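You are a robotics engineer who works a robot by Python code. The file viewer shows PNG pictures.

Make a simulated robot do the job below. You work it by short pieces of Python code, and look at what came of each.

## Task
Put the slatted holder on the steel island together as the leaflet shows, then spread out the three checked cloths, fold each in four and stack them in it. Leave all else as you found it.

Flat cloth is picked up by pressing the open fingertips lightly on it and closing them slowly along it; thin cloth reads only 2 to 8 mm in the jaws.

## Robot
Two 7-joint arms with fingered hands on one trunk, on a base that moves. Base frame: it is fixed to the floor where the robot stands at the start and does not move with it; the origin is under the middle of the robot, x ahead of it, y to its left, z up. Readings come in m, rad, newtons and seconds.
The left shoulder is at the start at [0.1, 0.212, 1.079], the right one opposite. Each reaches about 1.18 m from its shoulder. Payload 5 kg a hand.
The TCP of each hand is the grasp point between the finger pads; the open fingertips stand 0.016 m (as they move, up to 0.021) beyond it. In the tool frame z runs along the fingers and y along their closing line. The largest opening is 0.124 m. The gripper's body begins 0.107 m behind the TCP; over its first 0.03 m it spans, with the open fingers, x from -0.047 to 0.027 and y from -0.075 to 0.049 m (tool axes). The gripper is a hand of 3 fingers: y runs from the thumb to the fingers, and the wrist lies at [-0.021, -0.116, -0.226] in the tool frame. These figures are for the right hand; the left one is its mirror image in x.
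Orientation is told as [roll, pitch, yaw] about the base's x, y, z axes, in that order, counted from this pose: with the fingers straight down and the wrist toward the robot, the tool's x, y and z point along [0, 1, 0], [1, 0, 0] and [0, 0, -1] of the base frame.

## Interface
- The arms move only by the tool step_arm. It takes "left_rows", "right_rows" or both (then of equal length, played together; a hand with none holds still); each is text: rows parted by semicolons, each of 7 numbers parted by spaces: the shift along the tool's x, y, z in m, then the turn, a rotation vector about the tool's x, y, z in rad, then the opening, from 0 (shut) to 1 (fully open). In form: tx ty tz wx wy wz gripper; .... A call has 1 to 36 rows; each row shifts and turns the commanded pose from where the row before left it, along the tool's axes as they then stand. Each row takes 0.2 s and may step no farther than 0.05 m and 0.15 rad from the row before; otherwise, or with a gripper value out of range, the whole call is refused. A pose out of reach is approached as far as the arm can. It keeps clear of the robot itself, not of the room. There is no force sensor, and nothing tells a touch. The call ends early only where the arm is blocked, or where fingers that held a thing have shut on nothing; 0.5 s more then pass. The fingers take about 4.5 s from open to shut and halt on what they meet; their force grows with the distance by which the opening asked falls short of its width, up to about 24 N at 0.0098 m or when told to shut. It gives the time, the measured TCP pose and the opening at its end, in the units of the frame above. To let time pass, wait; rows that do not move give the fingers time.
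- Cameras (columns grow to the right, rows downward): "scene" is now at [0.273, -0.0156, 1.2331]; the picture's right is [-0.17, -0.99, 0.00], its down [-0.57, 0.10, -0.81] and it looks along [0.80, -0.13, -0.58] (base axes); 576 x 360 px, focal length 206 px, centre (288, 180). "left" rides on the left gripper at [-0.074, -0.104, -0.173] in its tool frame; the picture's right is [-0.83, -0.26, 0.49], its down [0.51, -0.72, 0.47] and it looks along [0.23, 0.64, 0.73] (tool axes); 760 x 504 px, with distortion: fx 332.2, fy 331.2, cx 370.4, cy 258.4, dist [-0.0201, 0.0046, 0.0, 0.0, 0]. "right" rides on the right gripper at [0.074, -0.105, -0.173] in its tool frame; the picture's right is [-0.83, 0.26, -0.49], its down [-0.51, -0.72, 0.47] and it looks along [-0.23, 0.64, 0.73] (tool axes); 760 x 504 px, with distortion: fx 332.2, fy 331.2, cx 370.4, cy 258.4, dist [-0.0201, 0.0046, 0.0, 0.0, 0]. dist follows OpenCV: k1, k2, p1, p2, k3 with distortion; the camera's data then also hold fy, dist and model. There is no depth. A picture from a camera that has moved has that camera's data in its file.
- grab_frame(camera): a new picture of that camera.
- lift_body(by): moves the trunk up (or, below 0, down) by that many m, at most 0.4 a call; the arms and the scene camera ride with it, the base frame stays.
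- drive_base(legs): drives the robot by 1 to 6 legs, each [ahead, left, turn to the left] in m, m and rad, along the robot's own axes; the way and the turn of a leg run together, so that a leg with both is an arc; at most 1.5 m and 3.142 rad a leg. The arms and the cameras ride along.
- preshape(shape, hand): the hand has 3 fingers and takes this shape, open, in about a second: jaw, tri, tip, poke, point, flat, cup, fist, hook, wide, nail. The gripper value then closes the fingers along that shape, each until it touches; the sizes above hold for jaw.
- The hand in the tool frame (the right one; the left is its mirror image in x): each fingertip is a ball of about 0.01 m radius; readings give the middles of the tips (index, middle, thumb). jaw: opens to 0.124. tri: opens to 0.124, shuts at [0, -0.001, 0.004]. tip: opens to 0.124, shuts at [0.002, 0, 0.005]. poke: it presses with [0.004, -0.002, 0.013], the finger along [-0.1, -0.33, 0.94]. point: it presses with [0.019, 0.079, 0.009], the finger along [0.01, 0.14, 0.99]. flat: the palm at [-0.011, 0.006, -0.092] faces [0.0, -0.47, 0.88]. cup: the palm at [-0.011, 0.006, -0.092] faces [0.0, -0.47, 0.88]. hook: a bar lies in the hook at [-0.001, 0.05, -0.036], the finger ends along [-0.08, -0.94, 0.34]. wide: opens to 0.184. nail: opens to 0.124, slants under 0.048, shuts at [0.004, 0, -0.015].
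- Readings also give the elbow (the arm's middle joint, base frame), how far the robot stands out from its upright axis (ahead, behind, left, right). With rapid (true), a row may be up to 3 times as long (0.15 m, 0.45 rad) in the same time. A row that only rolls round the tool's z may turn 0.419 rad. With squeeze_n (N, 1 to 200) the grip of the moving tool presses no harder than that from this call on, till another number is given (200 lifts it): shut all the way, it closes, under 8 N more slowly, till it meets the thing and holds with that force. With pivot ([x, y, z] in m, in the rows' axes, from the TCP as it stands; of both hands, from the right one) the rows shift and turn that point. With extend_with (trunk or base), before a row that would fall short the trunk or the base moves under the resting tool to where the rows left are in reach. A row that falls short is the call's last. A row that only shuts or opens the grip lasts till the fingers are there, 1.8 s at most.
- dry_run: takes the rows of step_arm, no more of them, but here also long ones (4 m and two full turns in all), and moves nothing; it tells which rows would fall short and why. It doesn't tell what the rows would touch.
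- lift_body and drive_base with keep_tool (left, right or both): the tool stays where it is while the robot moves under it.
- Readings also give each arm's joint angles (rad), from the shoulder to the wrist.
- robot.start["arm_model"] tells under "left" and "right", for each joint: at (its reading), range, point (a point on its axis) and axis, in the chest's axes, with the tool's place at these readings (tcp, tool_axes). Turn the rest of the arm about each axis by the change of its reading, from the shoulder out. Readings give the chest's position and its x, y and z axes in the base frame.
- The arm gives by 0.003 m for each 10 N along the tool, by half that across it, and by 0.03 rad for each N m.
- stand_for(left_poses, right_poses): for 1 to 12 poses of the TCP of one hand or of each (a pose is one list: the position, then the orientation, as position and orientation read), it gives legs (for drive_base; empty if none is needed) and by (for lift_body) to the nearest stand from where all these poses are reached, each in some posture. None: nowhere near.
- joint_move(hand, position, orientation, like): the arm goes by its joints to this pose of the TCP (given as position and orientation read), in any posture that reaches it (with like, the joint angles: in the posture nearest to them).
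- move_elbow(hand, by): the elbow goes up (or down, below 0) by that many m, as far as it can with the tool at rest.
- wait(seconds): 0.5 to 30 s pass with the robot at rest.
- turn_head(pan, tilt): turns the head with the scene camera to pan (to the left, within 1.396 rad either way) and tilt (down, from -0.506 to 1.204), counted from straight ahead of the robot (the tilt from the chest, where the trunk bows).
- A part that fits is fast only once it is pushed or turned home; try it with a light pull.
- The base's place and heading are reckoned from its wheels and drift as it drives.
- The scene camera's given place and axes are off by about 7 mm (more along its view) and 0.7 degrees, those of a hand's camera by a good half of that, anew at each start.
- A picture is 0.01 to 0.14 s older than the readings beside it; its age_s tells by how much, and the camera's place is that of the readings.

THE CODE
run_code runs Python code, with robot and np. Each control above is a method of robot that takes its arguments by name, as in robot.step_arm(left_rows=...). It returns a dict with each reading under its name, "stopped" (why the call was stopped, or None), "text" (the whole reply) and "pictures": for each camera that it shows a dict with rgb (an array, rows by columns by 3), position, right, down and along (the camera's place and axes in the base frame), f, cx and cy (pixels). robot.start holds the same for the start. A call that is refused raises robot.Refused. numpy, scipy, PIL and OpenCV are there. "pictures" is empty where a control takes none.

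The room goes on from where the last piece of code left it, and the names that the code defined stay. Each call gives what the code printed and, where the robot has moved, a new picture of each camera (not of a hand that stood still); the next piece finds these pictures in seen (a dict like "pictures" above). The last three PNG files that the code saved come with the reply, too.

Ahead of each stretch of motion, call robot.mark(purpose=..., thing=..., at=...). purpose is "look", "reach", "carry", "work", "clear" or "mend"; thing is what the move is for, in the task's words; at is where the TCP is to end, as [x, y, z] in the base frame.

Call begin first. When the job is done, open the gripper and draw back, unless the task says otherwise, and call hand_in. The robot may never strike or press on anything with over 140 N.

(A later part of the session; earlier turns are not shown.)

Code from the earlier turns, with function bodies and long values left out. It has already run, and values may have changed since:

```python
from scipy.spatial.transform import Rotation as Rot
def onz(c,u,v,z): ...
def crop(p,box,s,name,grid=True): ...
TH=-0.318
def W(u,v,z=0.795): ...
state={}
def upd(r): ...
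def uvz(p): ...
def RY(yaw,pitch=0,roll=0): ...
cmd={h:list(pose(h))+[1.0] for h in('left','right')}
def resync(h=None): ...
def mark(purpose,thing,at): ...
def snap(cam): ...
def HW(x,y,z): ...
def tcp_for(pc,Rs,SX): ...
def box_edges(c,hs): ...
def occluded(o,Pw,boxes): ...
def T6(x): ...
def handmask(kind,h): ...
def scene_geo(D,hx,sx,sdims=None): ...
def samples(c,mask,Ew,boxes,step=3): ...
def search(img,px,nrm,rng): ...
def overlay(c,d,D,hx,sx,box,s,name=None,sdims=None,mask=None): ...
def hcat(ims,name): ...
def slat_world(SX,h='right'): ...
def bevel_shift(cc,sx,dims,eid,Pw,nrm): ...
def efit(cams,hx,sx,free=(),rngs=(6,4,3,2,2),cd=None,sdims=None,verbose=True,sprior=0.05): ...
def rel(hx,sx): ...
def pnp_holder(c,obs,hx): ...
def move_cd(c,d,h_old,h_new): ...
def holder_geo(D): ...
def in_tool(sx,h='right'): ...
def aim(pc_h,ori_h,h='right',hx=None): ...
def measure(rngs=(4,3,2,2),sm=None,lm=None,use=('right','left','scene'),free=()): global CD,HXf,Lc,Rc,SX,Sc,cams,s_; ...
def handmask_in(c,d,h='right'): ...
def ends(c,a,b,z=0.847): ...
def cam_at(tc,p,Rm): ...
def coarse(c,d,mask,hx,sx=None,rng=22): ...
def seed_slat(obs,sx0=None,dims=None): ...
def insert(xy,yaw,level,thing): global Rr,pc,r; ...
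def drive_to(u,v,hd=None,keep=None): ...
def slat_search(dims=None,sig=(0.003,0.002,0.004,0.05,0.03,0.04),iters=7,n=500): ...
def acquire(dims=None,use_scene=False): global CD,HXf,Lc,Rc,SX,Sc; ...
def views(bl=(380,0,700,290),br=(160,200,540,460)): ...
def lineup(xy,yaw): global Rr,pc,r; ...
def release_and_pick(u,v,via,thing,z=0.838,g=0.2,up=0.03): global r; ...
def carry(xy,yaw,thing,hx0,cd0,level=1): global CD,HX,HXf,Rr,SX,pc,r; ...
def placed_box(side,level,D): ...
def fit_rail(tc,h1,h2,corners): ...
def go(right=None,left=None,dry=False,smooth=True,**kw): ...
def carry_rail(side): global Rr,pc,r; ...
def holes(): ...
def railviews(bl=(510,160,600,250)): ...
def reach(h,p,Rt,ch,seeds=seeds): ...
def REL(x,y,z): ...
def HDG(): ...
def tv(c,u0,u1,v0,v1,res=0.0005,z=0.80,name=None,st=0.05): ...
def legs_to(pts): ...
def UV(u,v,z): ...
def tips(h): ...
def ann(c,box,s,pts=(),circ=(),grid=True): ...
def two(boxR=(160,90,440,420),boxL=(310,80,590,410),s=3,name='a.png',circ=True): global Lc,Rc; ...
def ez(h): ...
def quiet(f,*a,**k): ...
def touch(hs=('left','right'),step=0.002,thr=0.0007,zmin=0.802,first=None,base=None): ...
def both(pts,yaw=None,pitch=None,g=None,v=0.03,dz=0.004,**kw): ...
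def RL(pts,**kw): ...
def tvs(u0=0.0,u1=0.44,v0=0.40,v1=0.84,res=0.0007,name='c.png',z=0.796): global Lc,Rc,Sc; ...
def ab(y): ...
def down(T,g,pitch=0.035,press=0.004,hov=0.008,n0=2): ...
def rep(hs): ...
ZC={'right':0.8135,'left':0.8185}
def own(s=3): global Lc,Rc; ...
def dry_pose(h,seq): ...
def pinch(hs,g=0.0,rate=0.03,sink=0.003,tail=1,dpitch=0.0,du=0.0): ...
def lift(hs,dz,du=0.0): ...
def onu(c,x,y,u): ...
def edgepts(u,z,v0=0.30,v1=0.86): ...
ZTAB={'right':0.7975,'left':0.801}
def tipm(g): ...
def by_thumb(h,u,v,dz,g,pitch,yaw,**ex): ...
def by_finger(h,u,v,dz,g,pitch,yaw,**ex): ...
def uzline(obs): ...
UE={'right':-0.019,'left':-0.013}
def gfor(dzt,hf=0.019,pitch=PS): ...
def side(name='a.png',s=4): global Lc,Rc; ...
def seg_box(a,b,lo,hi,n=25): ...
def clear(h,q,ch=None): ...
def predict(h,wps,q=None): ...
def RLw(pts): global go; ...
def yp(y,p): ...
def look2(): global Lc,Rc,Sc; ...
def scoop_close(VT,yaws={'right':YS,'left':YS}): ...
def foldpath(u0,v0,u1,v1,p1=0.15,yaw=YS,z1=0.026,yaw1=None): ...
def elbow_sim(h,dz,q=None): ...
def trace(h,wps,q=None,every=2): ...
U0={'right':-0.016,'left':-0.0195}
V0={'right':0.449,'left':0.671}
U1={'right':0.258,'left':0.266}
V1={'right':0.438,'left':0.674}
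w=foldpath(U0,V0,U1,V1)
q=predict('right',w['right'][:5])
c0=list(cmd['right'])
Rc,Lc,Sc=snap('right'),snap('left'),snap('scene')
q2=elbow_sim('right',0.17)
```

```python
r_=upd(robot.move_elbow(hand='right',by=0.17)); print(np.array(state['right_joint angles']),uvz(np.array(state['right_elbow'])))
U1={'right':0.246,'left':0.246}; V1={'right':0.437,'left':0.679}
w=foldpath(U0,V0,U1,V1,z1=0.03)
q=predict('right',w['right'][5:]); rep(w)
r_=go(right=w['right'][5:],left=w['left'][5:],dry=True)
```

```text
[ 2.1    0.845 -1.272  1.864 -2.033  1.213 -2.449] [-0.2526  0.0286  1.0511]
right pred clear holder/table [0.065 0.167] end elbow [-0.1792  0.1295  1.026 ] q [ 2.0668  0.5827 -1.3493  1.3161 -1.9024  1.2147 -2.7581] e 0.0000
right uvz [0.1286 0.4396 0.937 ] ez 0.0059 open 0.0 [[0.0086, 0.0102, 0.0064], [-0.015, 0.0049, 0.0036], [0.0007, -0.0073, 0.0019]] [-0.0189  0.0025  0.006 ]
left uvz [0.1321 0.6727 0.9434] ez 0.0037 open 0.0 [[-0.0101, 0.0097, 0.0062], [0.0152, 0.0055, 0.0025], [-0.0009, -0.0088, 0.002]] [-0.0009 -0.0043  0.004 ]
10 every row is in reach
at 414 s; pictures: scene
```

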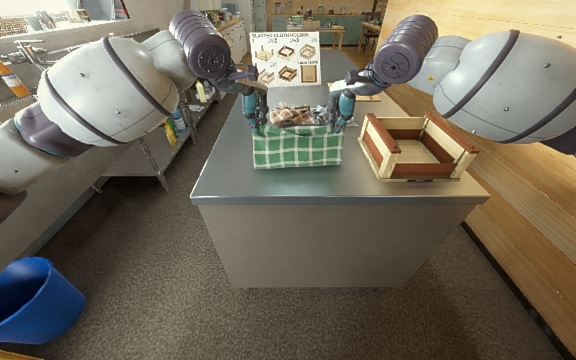

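```python
resync()
mark('work','green checked cloth',w['right'][-1]['p'])
try: quiet(go,right=w['right'][5:],left=w['left'][5:])
except RuntimeError as e: print(e)
rep(w); Rc,Lc,Sc=snap('right'),snap('left'),snap('scene'); crop(Sc,(220,110,380,200),8,'c.png')
print(uvz(np.array(state['right_elbow'])))
hcat([ann(Rc,(50,20,290,240),4),ann(Lc,(480,10,720,230),4)],'a.png')
```

```text
right uvz [0.2457 0.4399 0.8285] ez 0.0010 open 0.0 [[0.0086, 0.0102, 0.0064], [-0.015, 0.0049, 0.0036], [0.0007, -0.0073, 0.0019]] [ 0.      0.001  -0.0069]
left uvz [0.247  0.6771 0.8323] ez 0.0013 open 0.0 [[-0.0124, 0.0103, 0.0057], [0.0164, 0.0038, 0.0031], [-0.002, -0.0082, 0.0013]] [-0.001  -0.0044 -0.003 ]
[-0.1777  0.1309  1.0248]
at 416 s; pictures: scene, right, left, c.png, a.png
```

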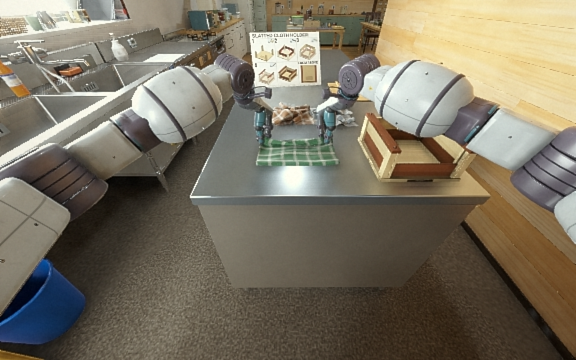

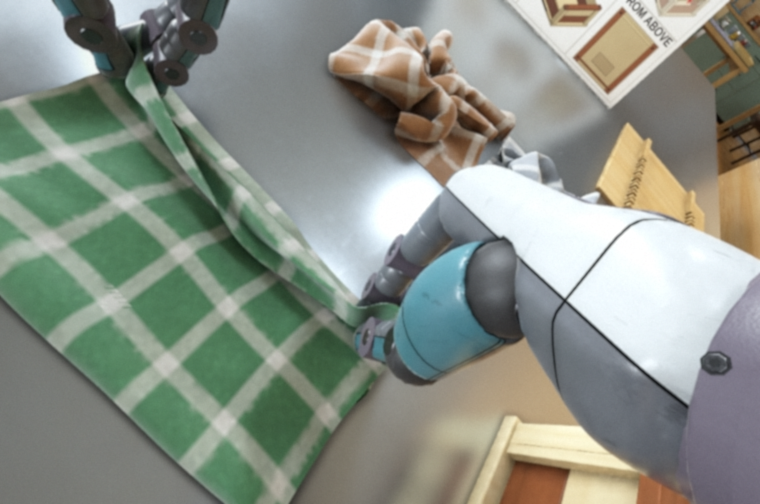

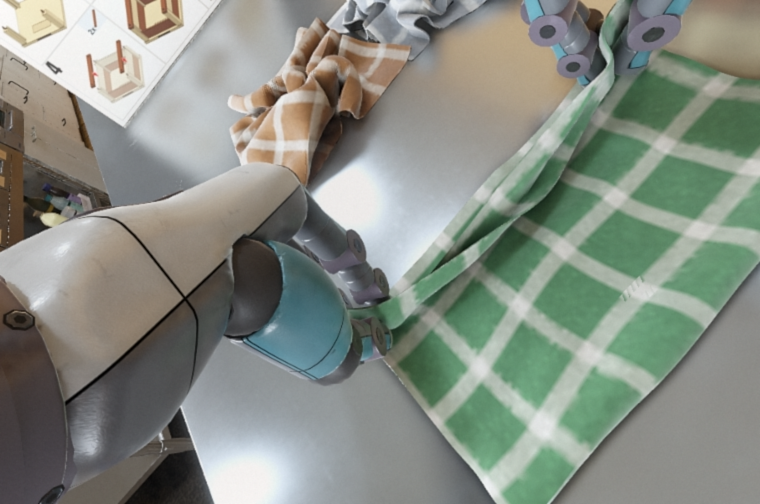

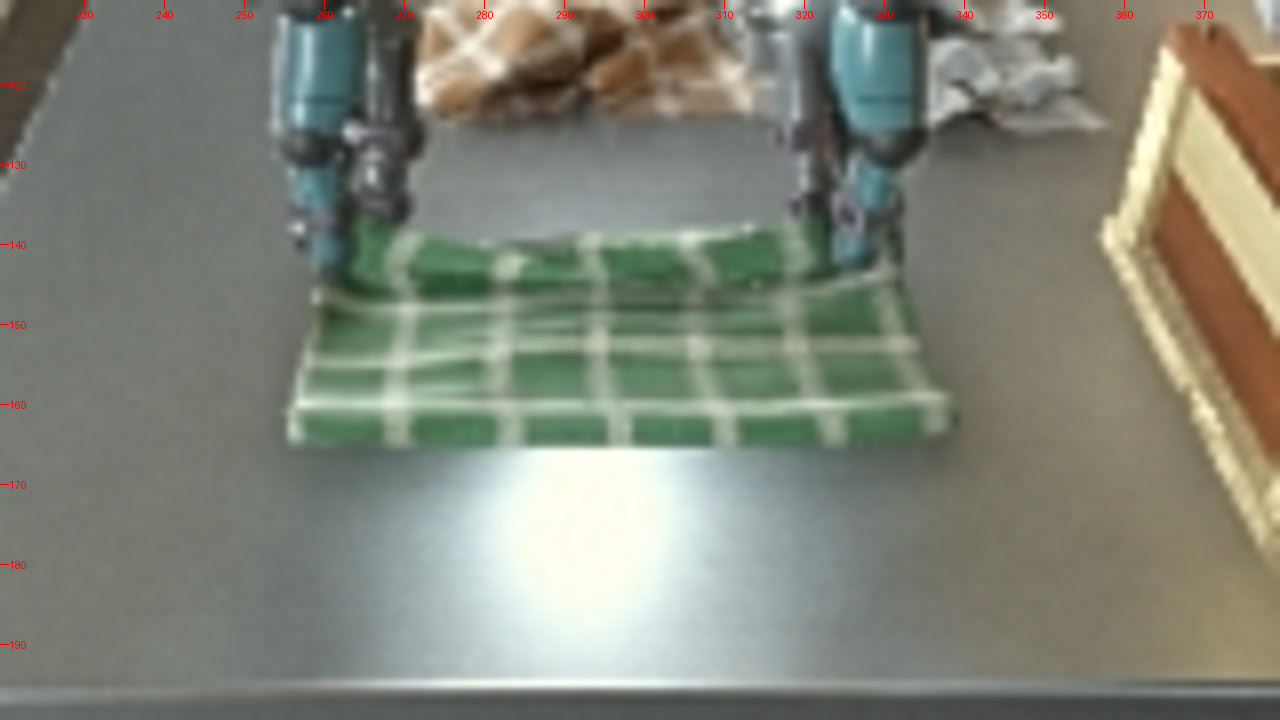

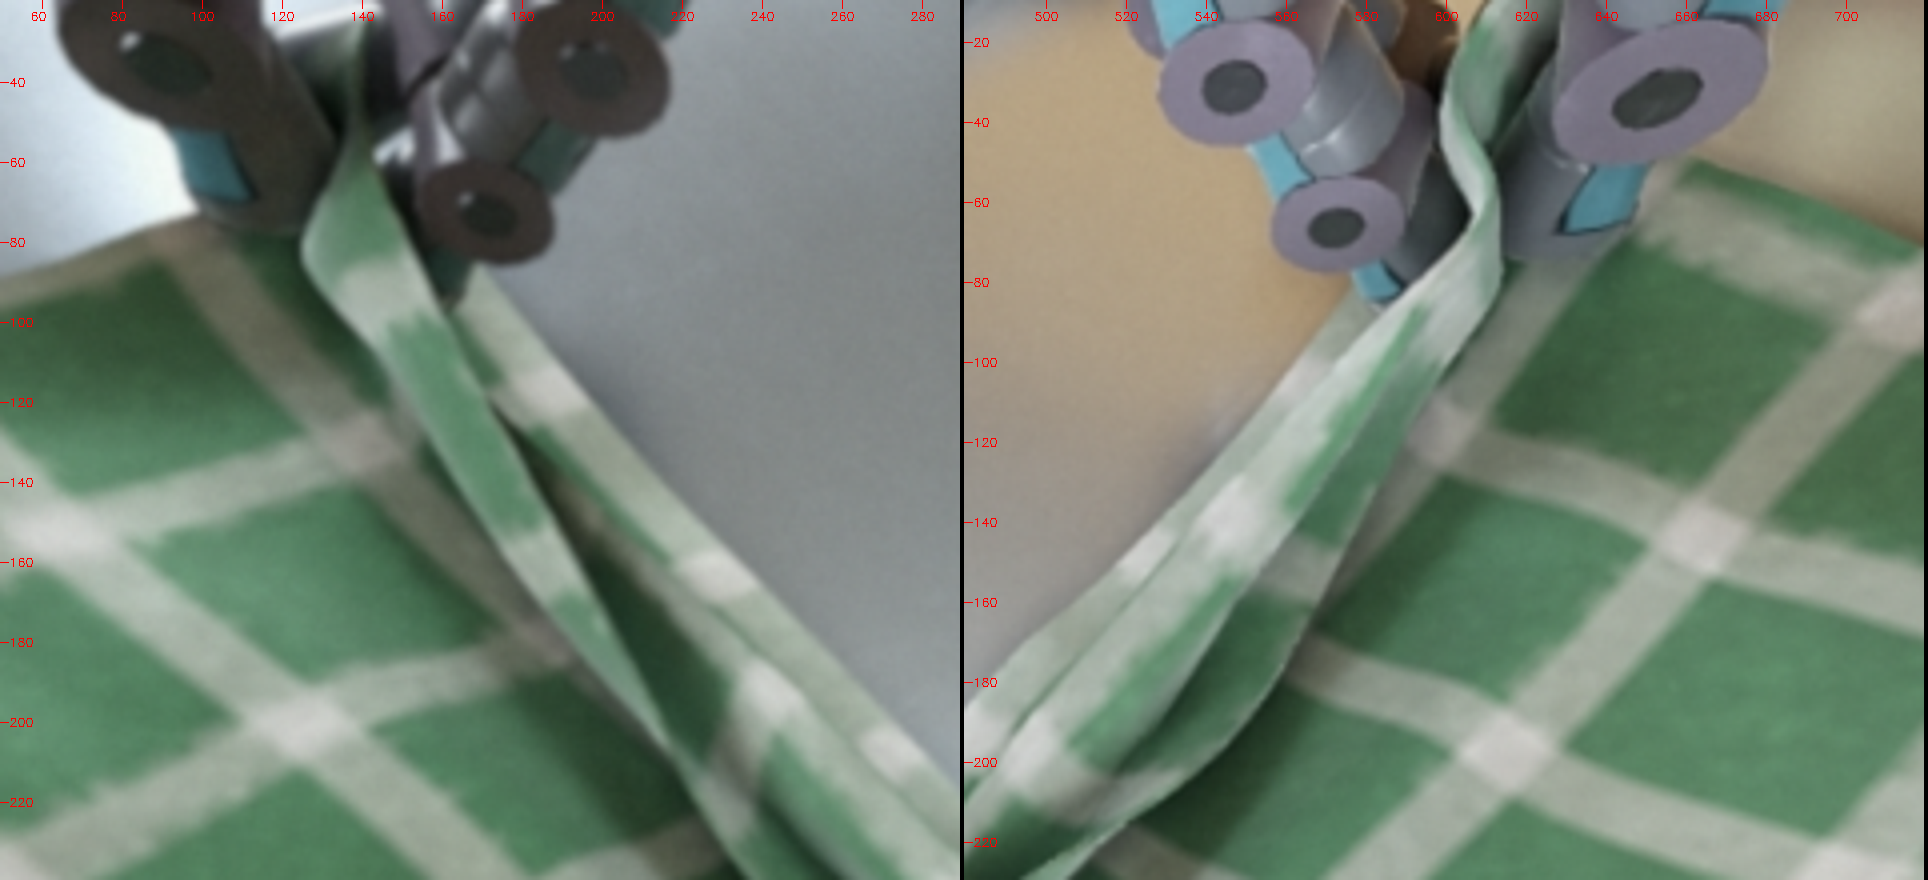

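```python
for x,y in((170,87),(230,155),(289,222)): print('R',uvz(onz(Rc,x,y,0.799)))
for x,y in((577,80),(530,138),(480,187)): print('L',uvz(onz(Lc,x,y,0.8025)))
tvs(0.05,0.33,0.38,0.74,0.0007,z=0.801)
```

```text
R [0.2674 0.6641 0.799 ]
R [0.2669 0.5979 0.799 ]
R [0.2664 0.5326 0.799 ]
L [0.2709 0.4447 0.8025]
L [0.2674 0.5002 0.8025]
L [0.2708 0.5504 0.8025]
at 416 s; pictures: c.png
```

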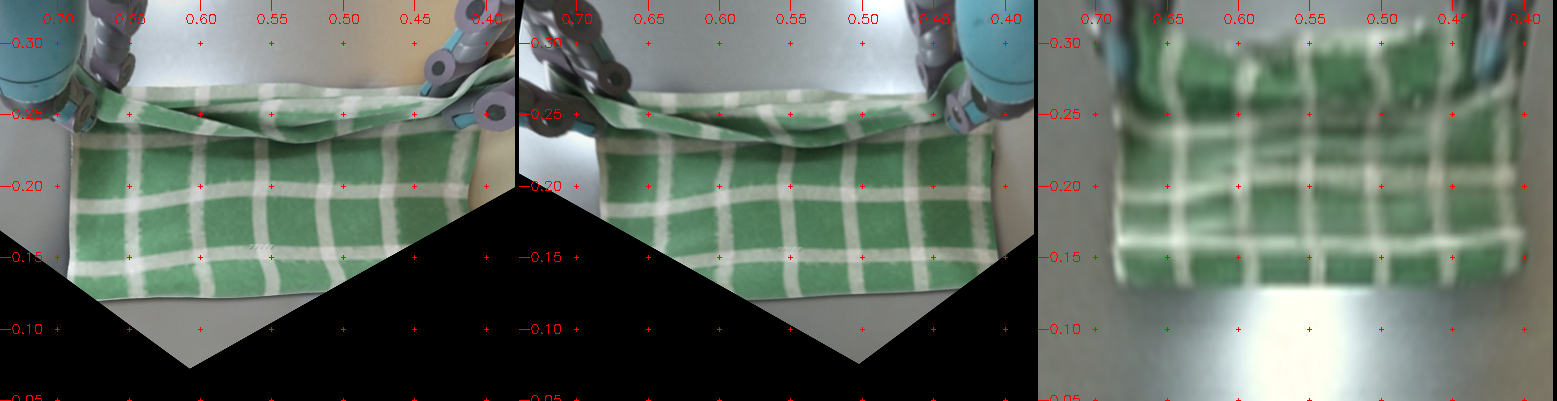

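```python
V1={'right':0.436,'left':0.681}
w={h:[dict(p=W(0.249,V1[h],ZTAB[h]+0.028),R=RY(TH+(0.03 if h=='right' else -0.03),0.42),n=5)] for h in V1}
for h in w: predict(h,w[h])
r_=go(dry=True,**w)
if 'every row' in r_['text']:
    mark('work','green checked cloth',w['right'][-1]['p'])
    quiet(go,**w); rep(w); Rc,Lc,Sc=snap('right'),snap('left'),snap('scene'); crop(Sc,(220,110,380,200),8,'c.png')
```

```text
right pred clear holder/table [0.066 0.168] end elbow [-0.1469  0.1939  1.0432] q [ 2.1166  0.4343 -1.3766  1.054  -1.8433  1.4734 -2.5684] e 0.0000
left pred clear holder/table [0.367 0.142] end elbow [-0.1396  0.9259  1.0074] q [ 2.0245  0.3635 -1.168   1.0434  1.1232 -1.5771  0.5718] e 0.0000
5 every row is in reach
right uvz [0.249  0.4381 0.8261] ez 0.0006 open 0.0 [[0.0086, 0.0102, 0.0064], [-0.015, 0.0049, 0.0036], [0.0007, -0.0073, 0.0019]] [-0.006   0.0049 -0.0092]
left uvz [0.2495 0.6791 0.8299] ez 0.0009 open 0.0 [[-0.0137, 0.0097, 0.0049], [0.0164, 0.0038, 0.0031], [-0.002, -0.0082, 0.0013]] [ 0.002  -0.0066  0.0009]
at 418 s; pictures: scene, right, left, c.png
```

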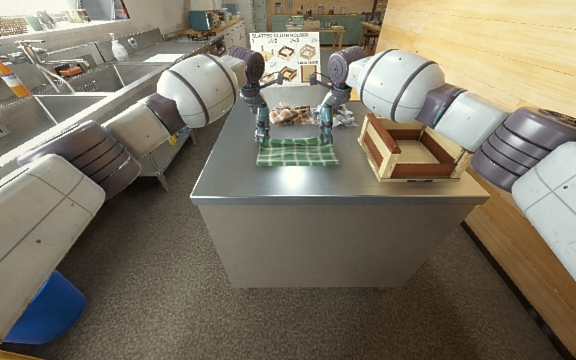

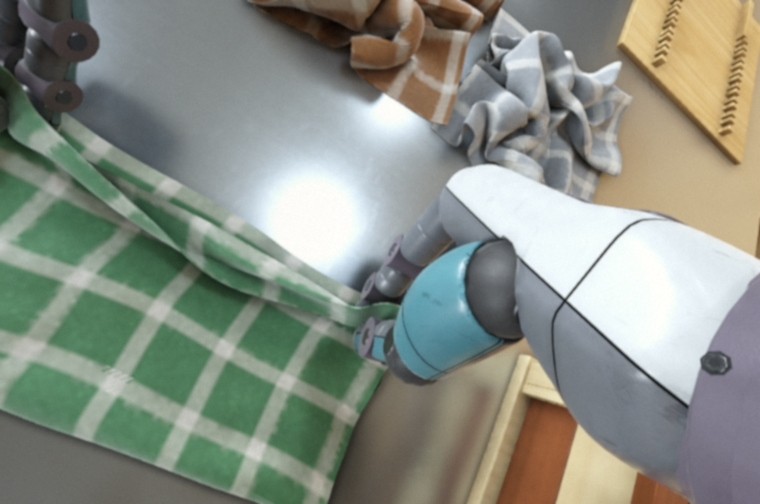

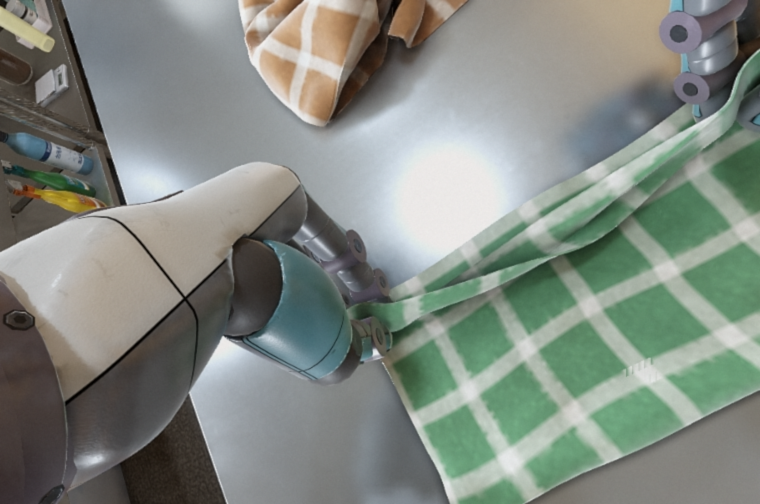

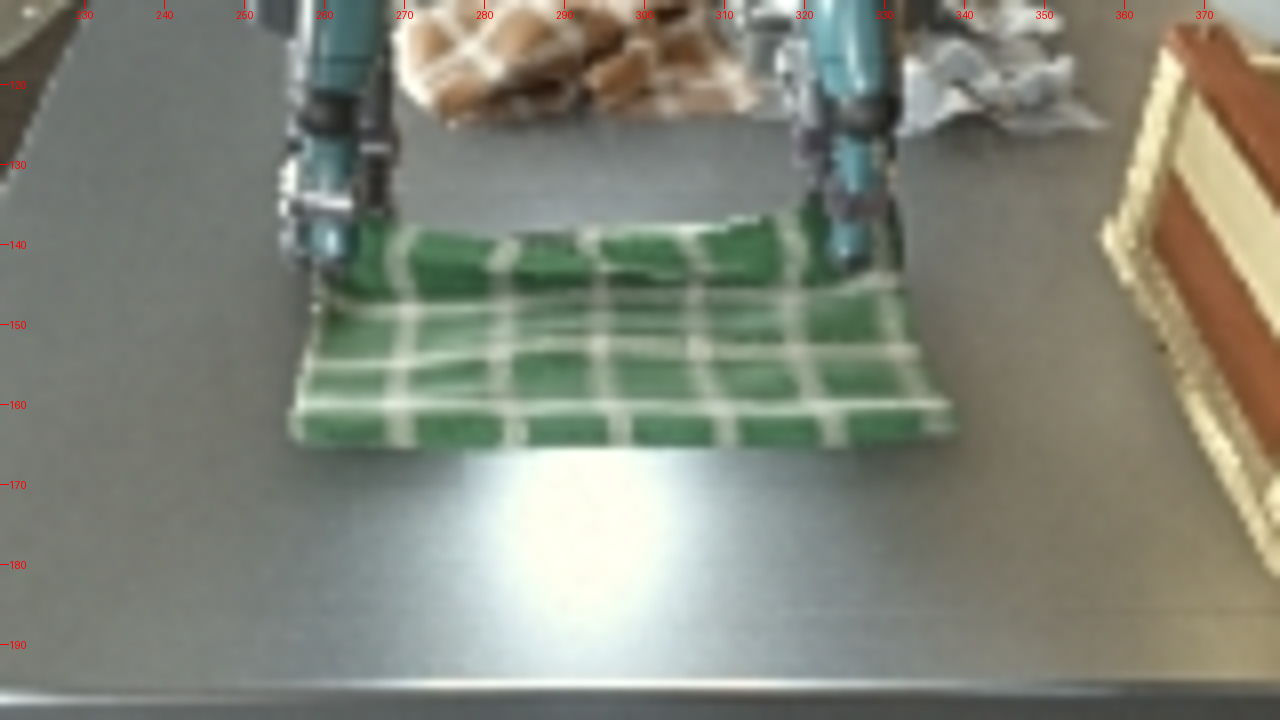

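```python
w={}
for h in V1:
    w[h]=[dict(g=0.14,n=1),by_thumb(h,0.243,V1[h],0.024,0.3,0.15,0.03,n=4),by_thumb(h,0.268,V1[h],0.03,0.35,0.1,0.1,n=3),by_thumb(h,0.275,V1[h],0.07,0.4,0.0,0.2,n=3)]
r_=go(dry=True,**w)
mark('clear','green checked cloth',w['right'][-1]['p'])
quiet(go,smooth=False,**w); rep(w); tvs(0.05,0.33,0.38,0.74,0.0007,z=0.801)
```

```text
11 every row is in reach
right uvz [0.31   0.442  0.8696] ez -0.0009 open 0.048 [[0.0084, 0.034, 0.005], [-0.0154, 0.0335, 0.0045], [0.0003, -0.035, 0.0037]] [-0.002 -0.002 -0.008]
left uvz [0.3105 0.6766 0.8727] ez -0.0013 open 0.049 [[-0.0094, 0.0341, 0.0051], [0.0158, 0.0342, 0.0051], [0.0001, -0.0356, 0.0026]] [-0.002  0.005 -0.007]
at 421 s; pictures: scene, right, left, c.png
```

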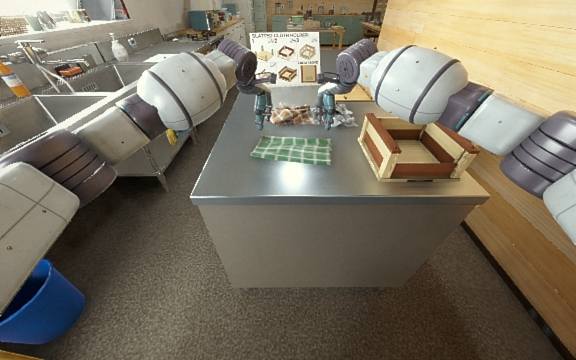

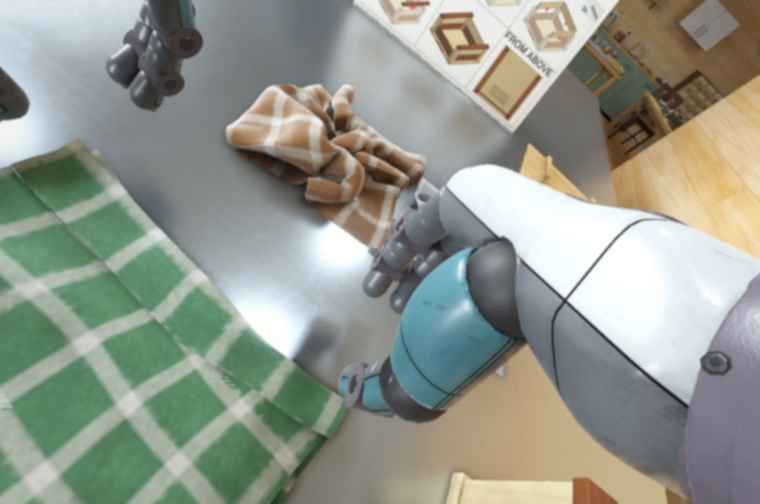

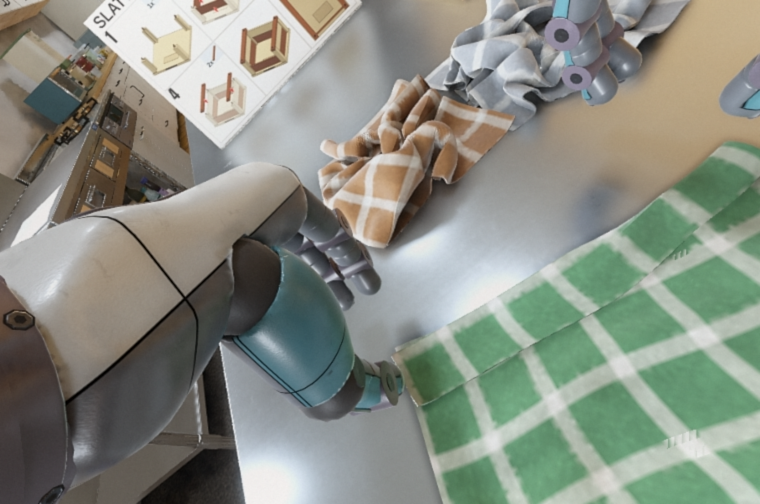

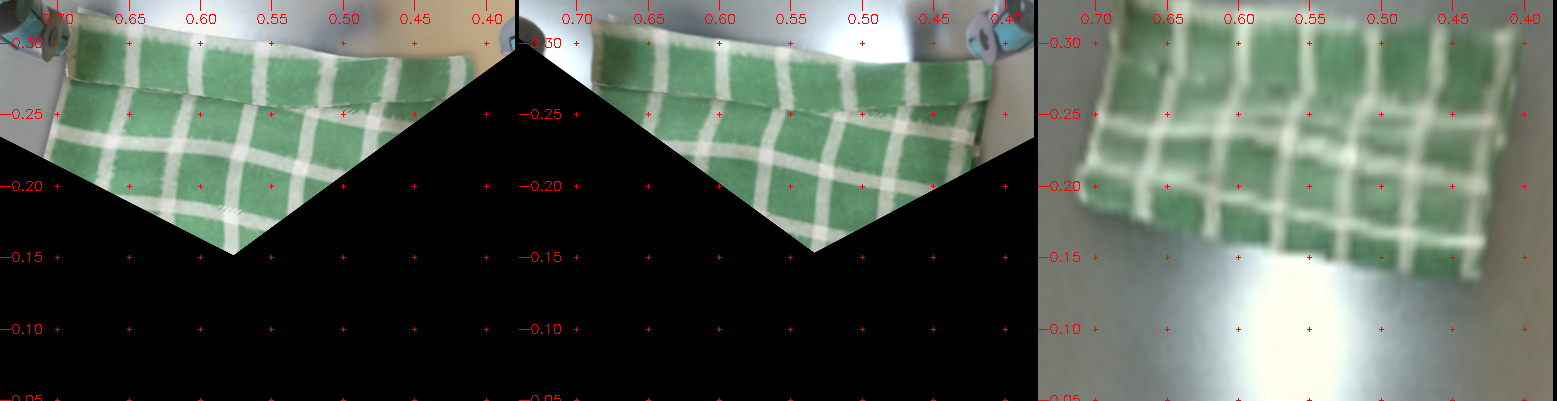

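```python
hcat([ann(Rc,(0,120,240,360),4),ann(Rc,(170,290,370,504),4)],'a.png')
hcat([ann(Lc,(370,280,570,500),4),ann(Lc,(560,120,760,340),4)],'b.png')
crop(Sc,(230,115,360,180),10,'c.png')
```

```text
at 421 s; pictures: a.png, b.png, c.png
```

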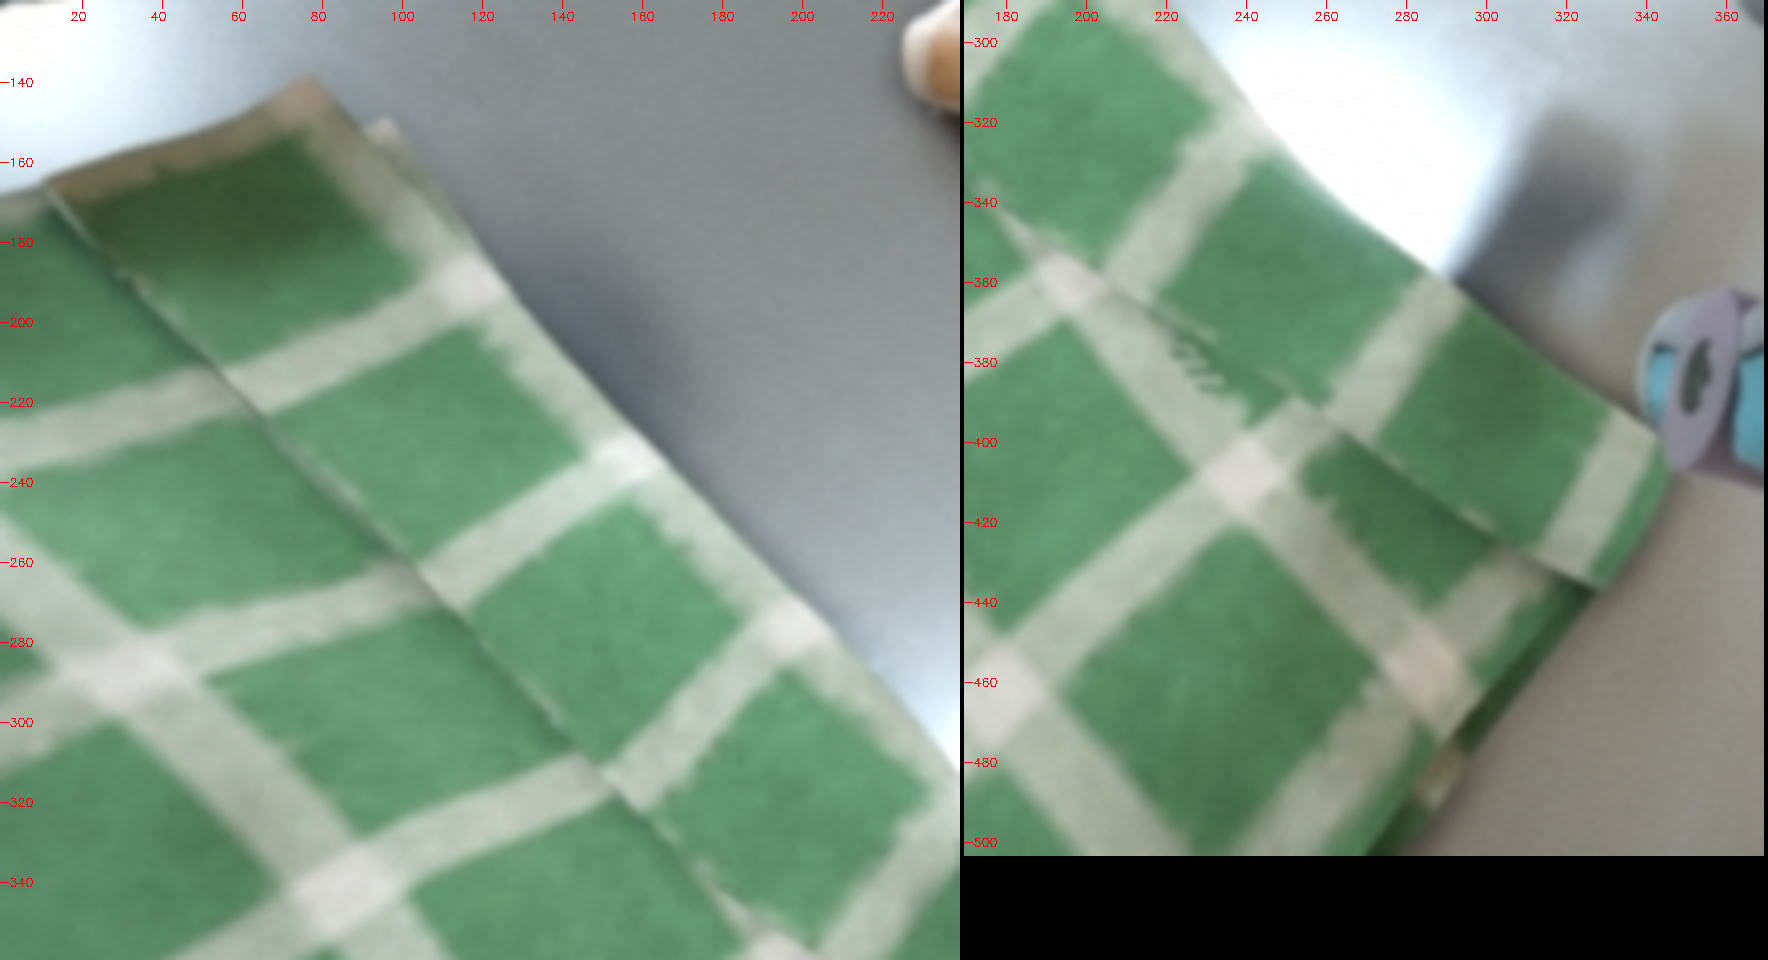

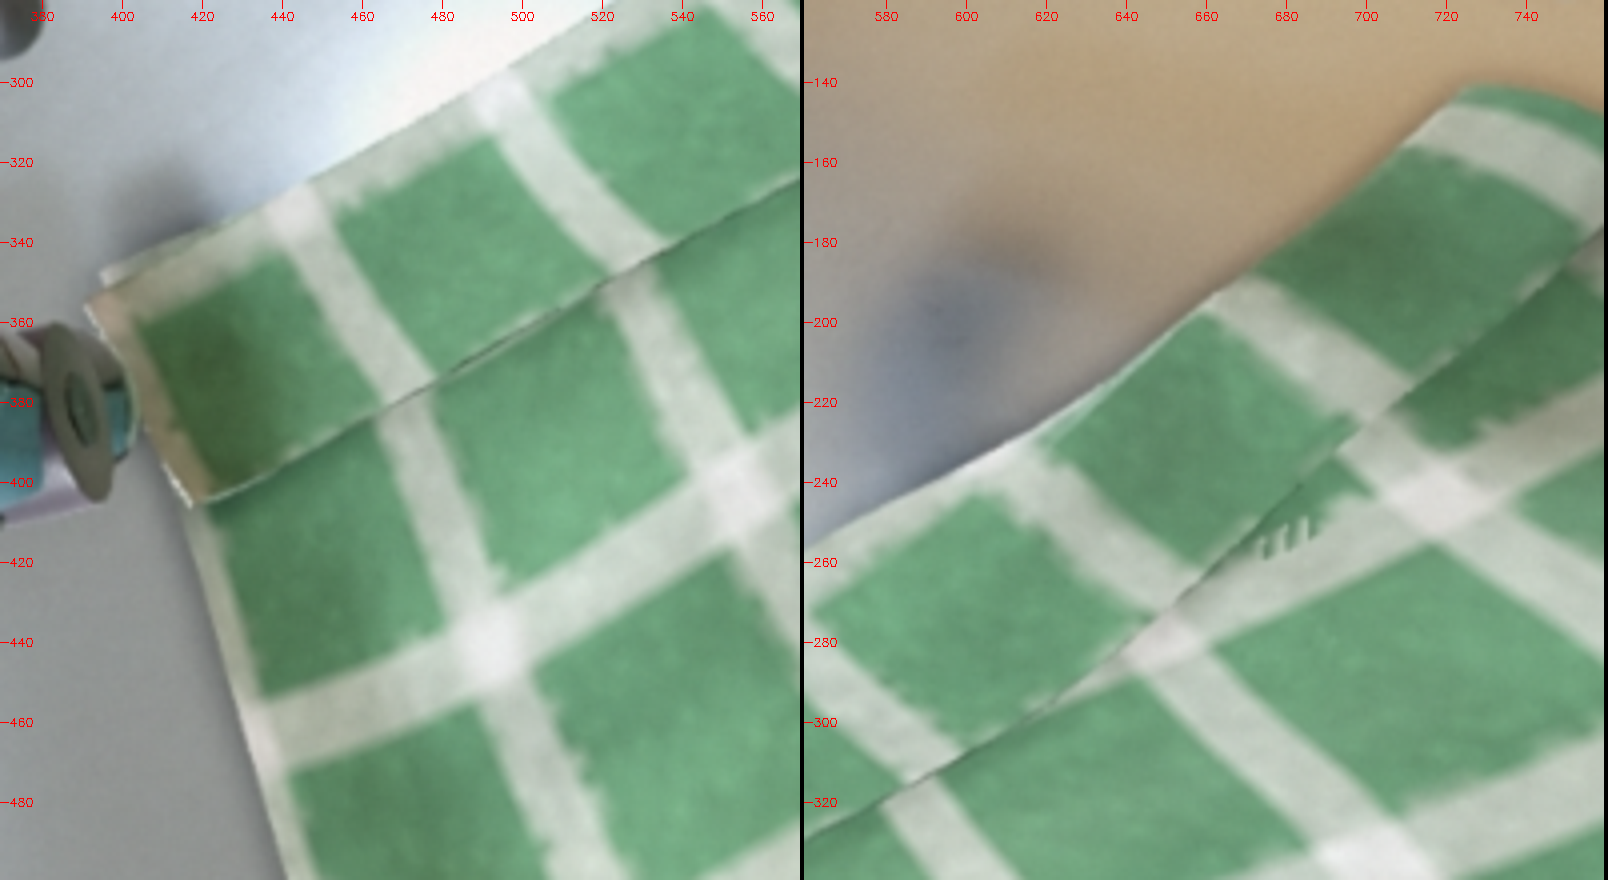

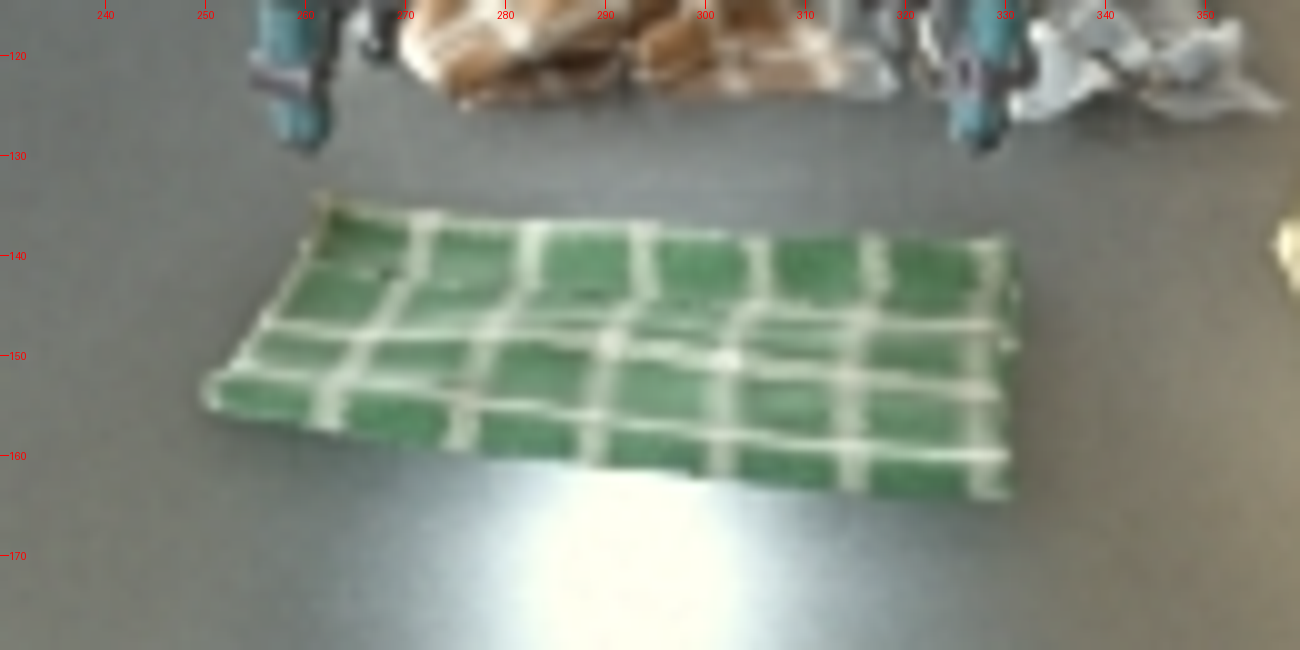

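```python
for x,y in((250,155.5),(270,158.5),(300,162),(330,164.5)): print(uvz(onz(Sc,x,y,0.80)))
rot=-0.17
A={'right':(0.137+0.062,0.462),'left':(0.172+0.062,0.662)}
B={'right':(UE['right']-0.03+0.062,0.460),'left':(UE['left']-0.03+0.062,0.663)}
w={}
for h in A:
    s=1 if h=='right' else -1
    Ra=RY(TH+s*0.35+rot*0.5,0.02); Rb=RY(TH+s*0.35-rot*0.5,0.02)
    w[h]=[dict(p=W(*A[h],ZC[h]+0.02),R=Ra,g=0.4,n=5),dict(p=W(*A[h],ZC[h]-0.0005),n=3),dict(n=1)]
    predict(h,w[h]+[dict(p=W(*B[h],ZC[h]),R=Rb,n=14)])
r_=go(dry=True,**w)
mark('mend','green checked cloth',w['right'][1]['p'])
quiet(go,smooth=False,**w); rep(w)
```

```text
[0.1904 0.7118 0.8   ]
[0.1718 0.6387 0.8   ]
[0.151  0.5338 0.8   ]
[0.1366 0.4324 0.8   ]
right pred clear holder/table [0.053 0.149] end elbow [-0.2815  0.0058  1.0138] q [ 1.9861  0.9151 -1.3868  2.0848 -2.1147  1.1784 -2.3539] e 0.0001
left pred clear holder/table [0.368 0.131] end elbow [-0.2598  1.1068  0.9478] q [ 1.795   0.7991 -1.1517  2.1111  0.8724 -1.4393  0.9366] e 0.0000
9 every row is in reach
right uvz [0.1986 0.4605 0.8149] ez 0.0019 open 0.0483 [[0.0084, 0.034, 0.005], [-0.0154, 0.0335, 0.0045], [-0.0002, -0.036, 0.0038]] [-0.008  -0.0031 -0.004 ]
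left uvz [0.2347 0.6652 0.8209] ez 0.0029 open 0.0497 [[-0.0094, 0.0341, 0.0051], [0.0158, 0.0342, 0.0051], [0.0001, -0.0356, 0.0026]] [-0.008   0.0089 -0.004 ]
at 423 s; pictures: scene, right, left
```

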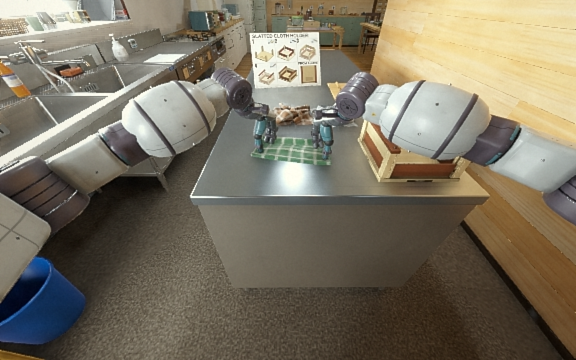

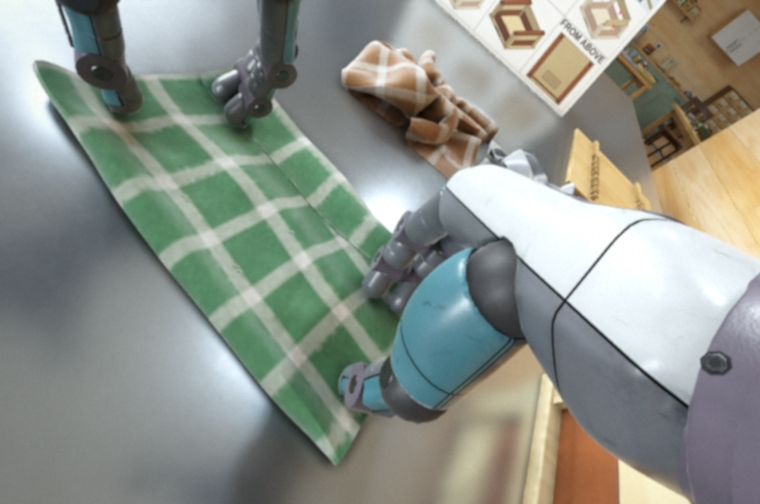

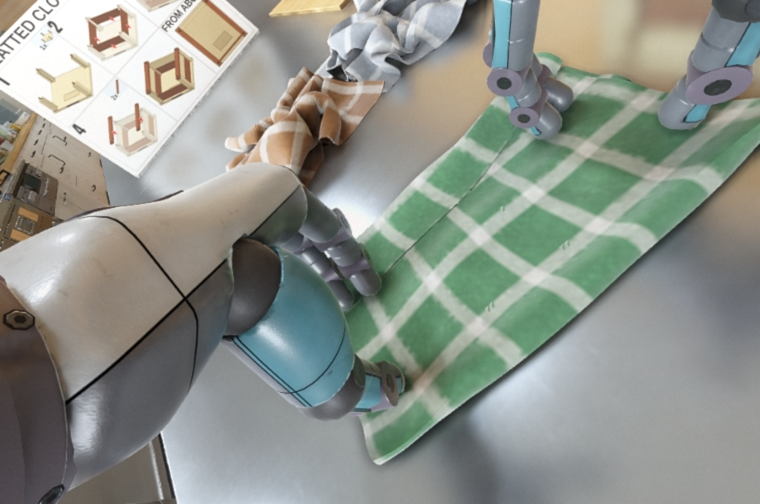

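```python
tvs(0.05,0.35,0.38,0.74,0.0007,name='a.png',z=0.801)
def dragw(f,n):
    w={}
    for h in A:
        s=1 if h=='right' else -1
        c=np.array(A[h])*(1-f)+np.array(B[h])*f
        w[h]=[dict(p=W(*c,ZC[h]-0.001),R=RY(TH+s*0.35+rot*(0.5-f),0.02),n=n)]
    return w
mark('mend','green checked cloth',W(*B['right'],ZC['right']))
quiet(go,**dragw(0.35,6)); rep(A); tvs(0.05,0.35,0.38,0.74,0.0007,name='b.png',z=0.801)
```

```text
right uvz [0.1367 0.4599 0.8147] ez 0.0022 open 0.05 [[0.0078, 0.0339, 0.0042], [-0.016, 0.0344, 0.0044], [0.0002, -0.0354, 0.0031]] [-0.006  -0.     -0.0005]
left uvz [0.1601 0.6648 0.8207] ez 0.0032 open 0.0497 [[-0.0075, 0.034, 0.005], [0.0158, 0.0342, 0.0051], [-0.0004, -0.0365, 0.0028]] [-0.013   0.0089 -0.0076]
at 425 s; pictures: scene, right, left, a.png, b.png
```

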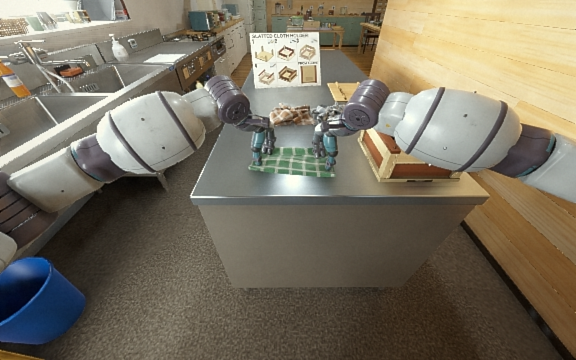

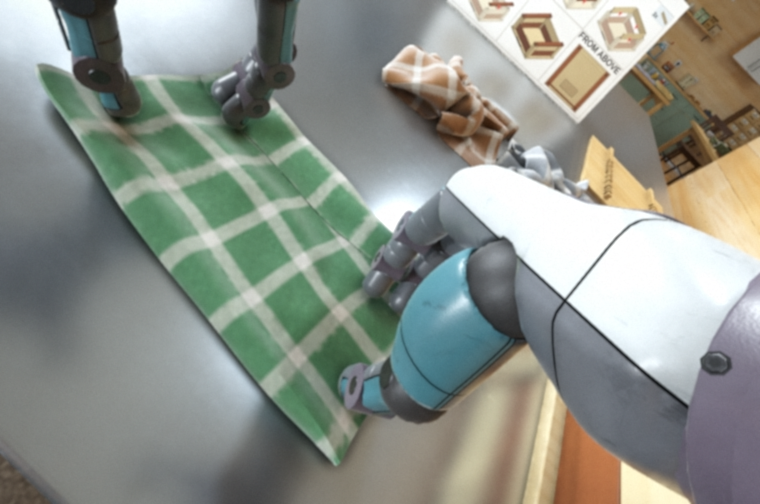

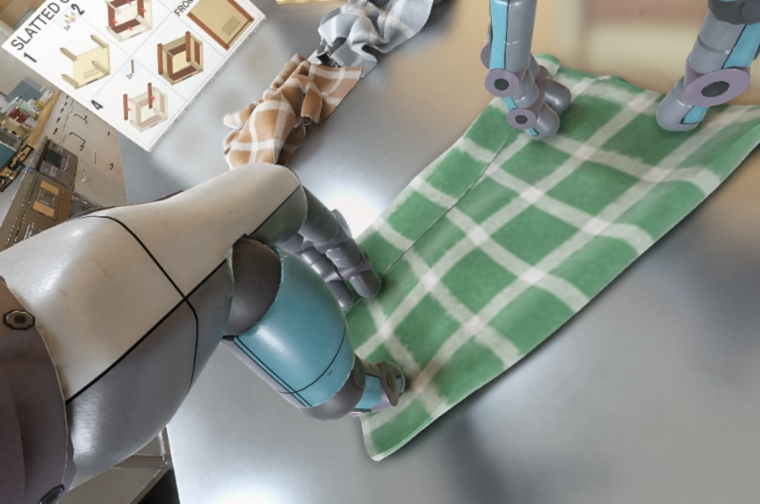

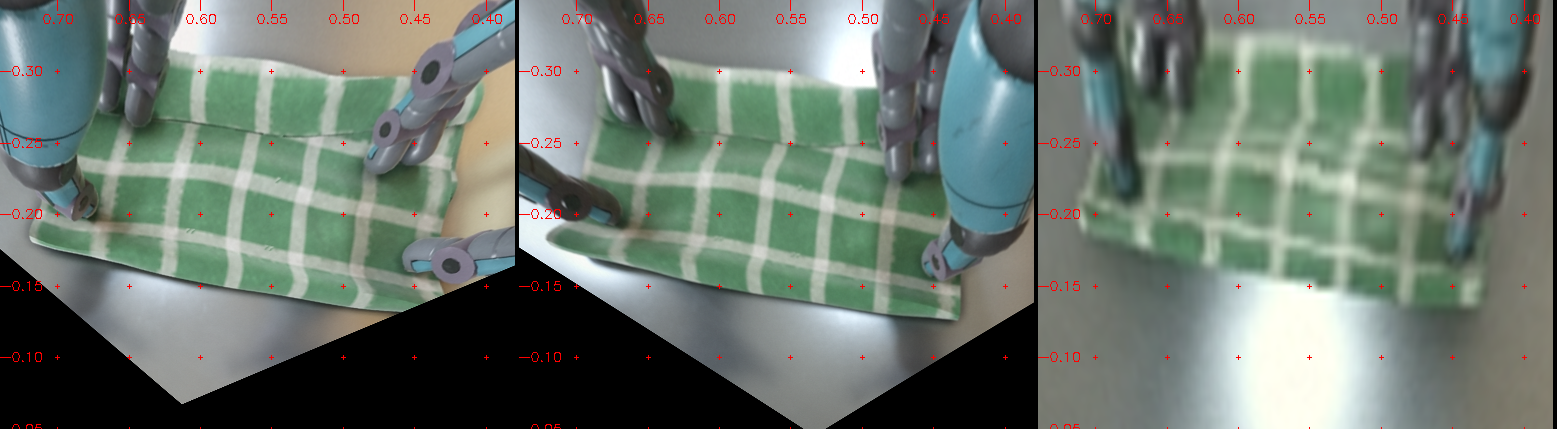

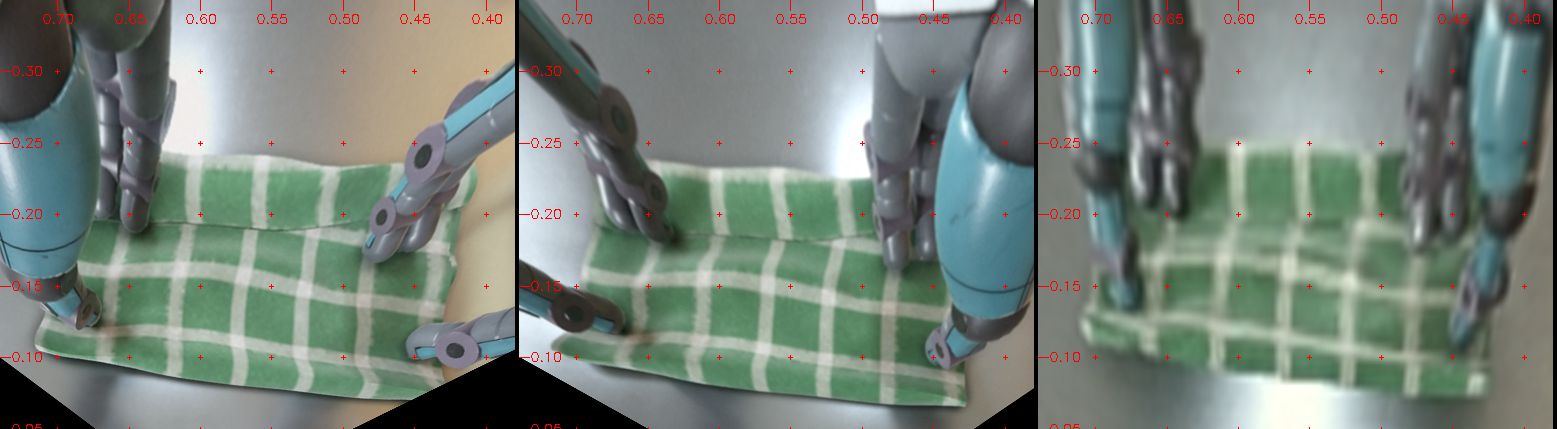

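```python
def rigid(hs,c0,c1,ang,n=None,dz=0.0,steps=3):
    """slide: point c0 (uv) -> c1 with turn ang about it"""
    w={}
    for h in hs:
        p=uvz(cmd[h][0]); w[h]=[]
        for k in range(1,steps+1):
            f=k/steps; a=ang*f; M=np.array([[np.cos(a),-np.sin(a)],[np.sin(a),np.cos(a)]])
            c=np.array(c0)*(1-f)+np.array(c1)*f+M@(p[:2]-np.array(c0))
            w[h].append(dict(p=W(*c,p[2]+dz*f),R=Rot.from_rotvec([0,0,a]).as_matrix()@cmd[h][1],**({'n':n} if n else {})))
    return w
w=rigid(A,(0.086,0.5625),(-0.039,0.565),0.13,n=3)
for h in w: print(uvz(w[h][-1]['p'])); predict(h,w[h])
r_=go(dry=True,**w)
quiet(go,**w); rep(A); tvs(-0.1,0.2,0.38,0.74,0.0007,name='b.png',z=0.801)
```

```text
[0.0249 0.4713 0.8125]
right pred clear holder/table [0.071 0.149] end elbow [-0.2742  0.0132  1.0152] q [ 1.9943  0.8925 -1.4007  2.07   -2.1119  1.1691 -2.3616] e 0.0001
[0.0202 0.6734 0.8175]
left pred clear holder/table [0.371 0.142] end elbow [-0.266   1.114   0.9535] q [ 1.8024  0.8195 -1.165   2.1102  0.8746 -1.4275  0.9485] e 0.0000
9 every row is in reach
right uvz [0.0251 0.4687 0.8147] ez 0.0022 open 0.0509 [[0.0083, 0.0337, 0.0045], [-0.016, 0.0344, 0.0044], [0.0015, -0.0356, 0.0025]] [-0.004  -0.0071 -0.0035]
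left uvz [0.0216 0.6755 0.8203] ez 0.0028 open 0.0494 [[-0.0075, 0.034, 0.005], [0.0162, 0.0348, 0.0044], [-0.0004, -0.0365, 0.0028]] [-0.011   0.004  -0.0015]
at 428 s; pictures: scene, right, left, b.png
```

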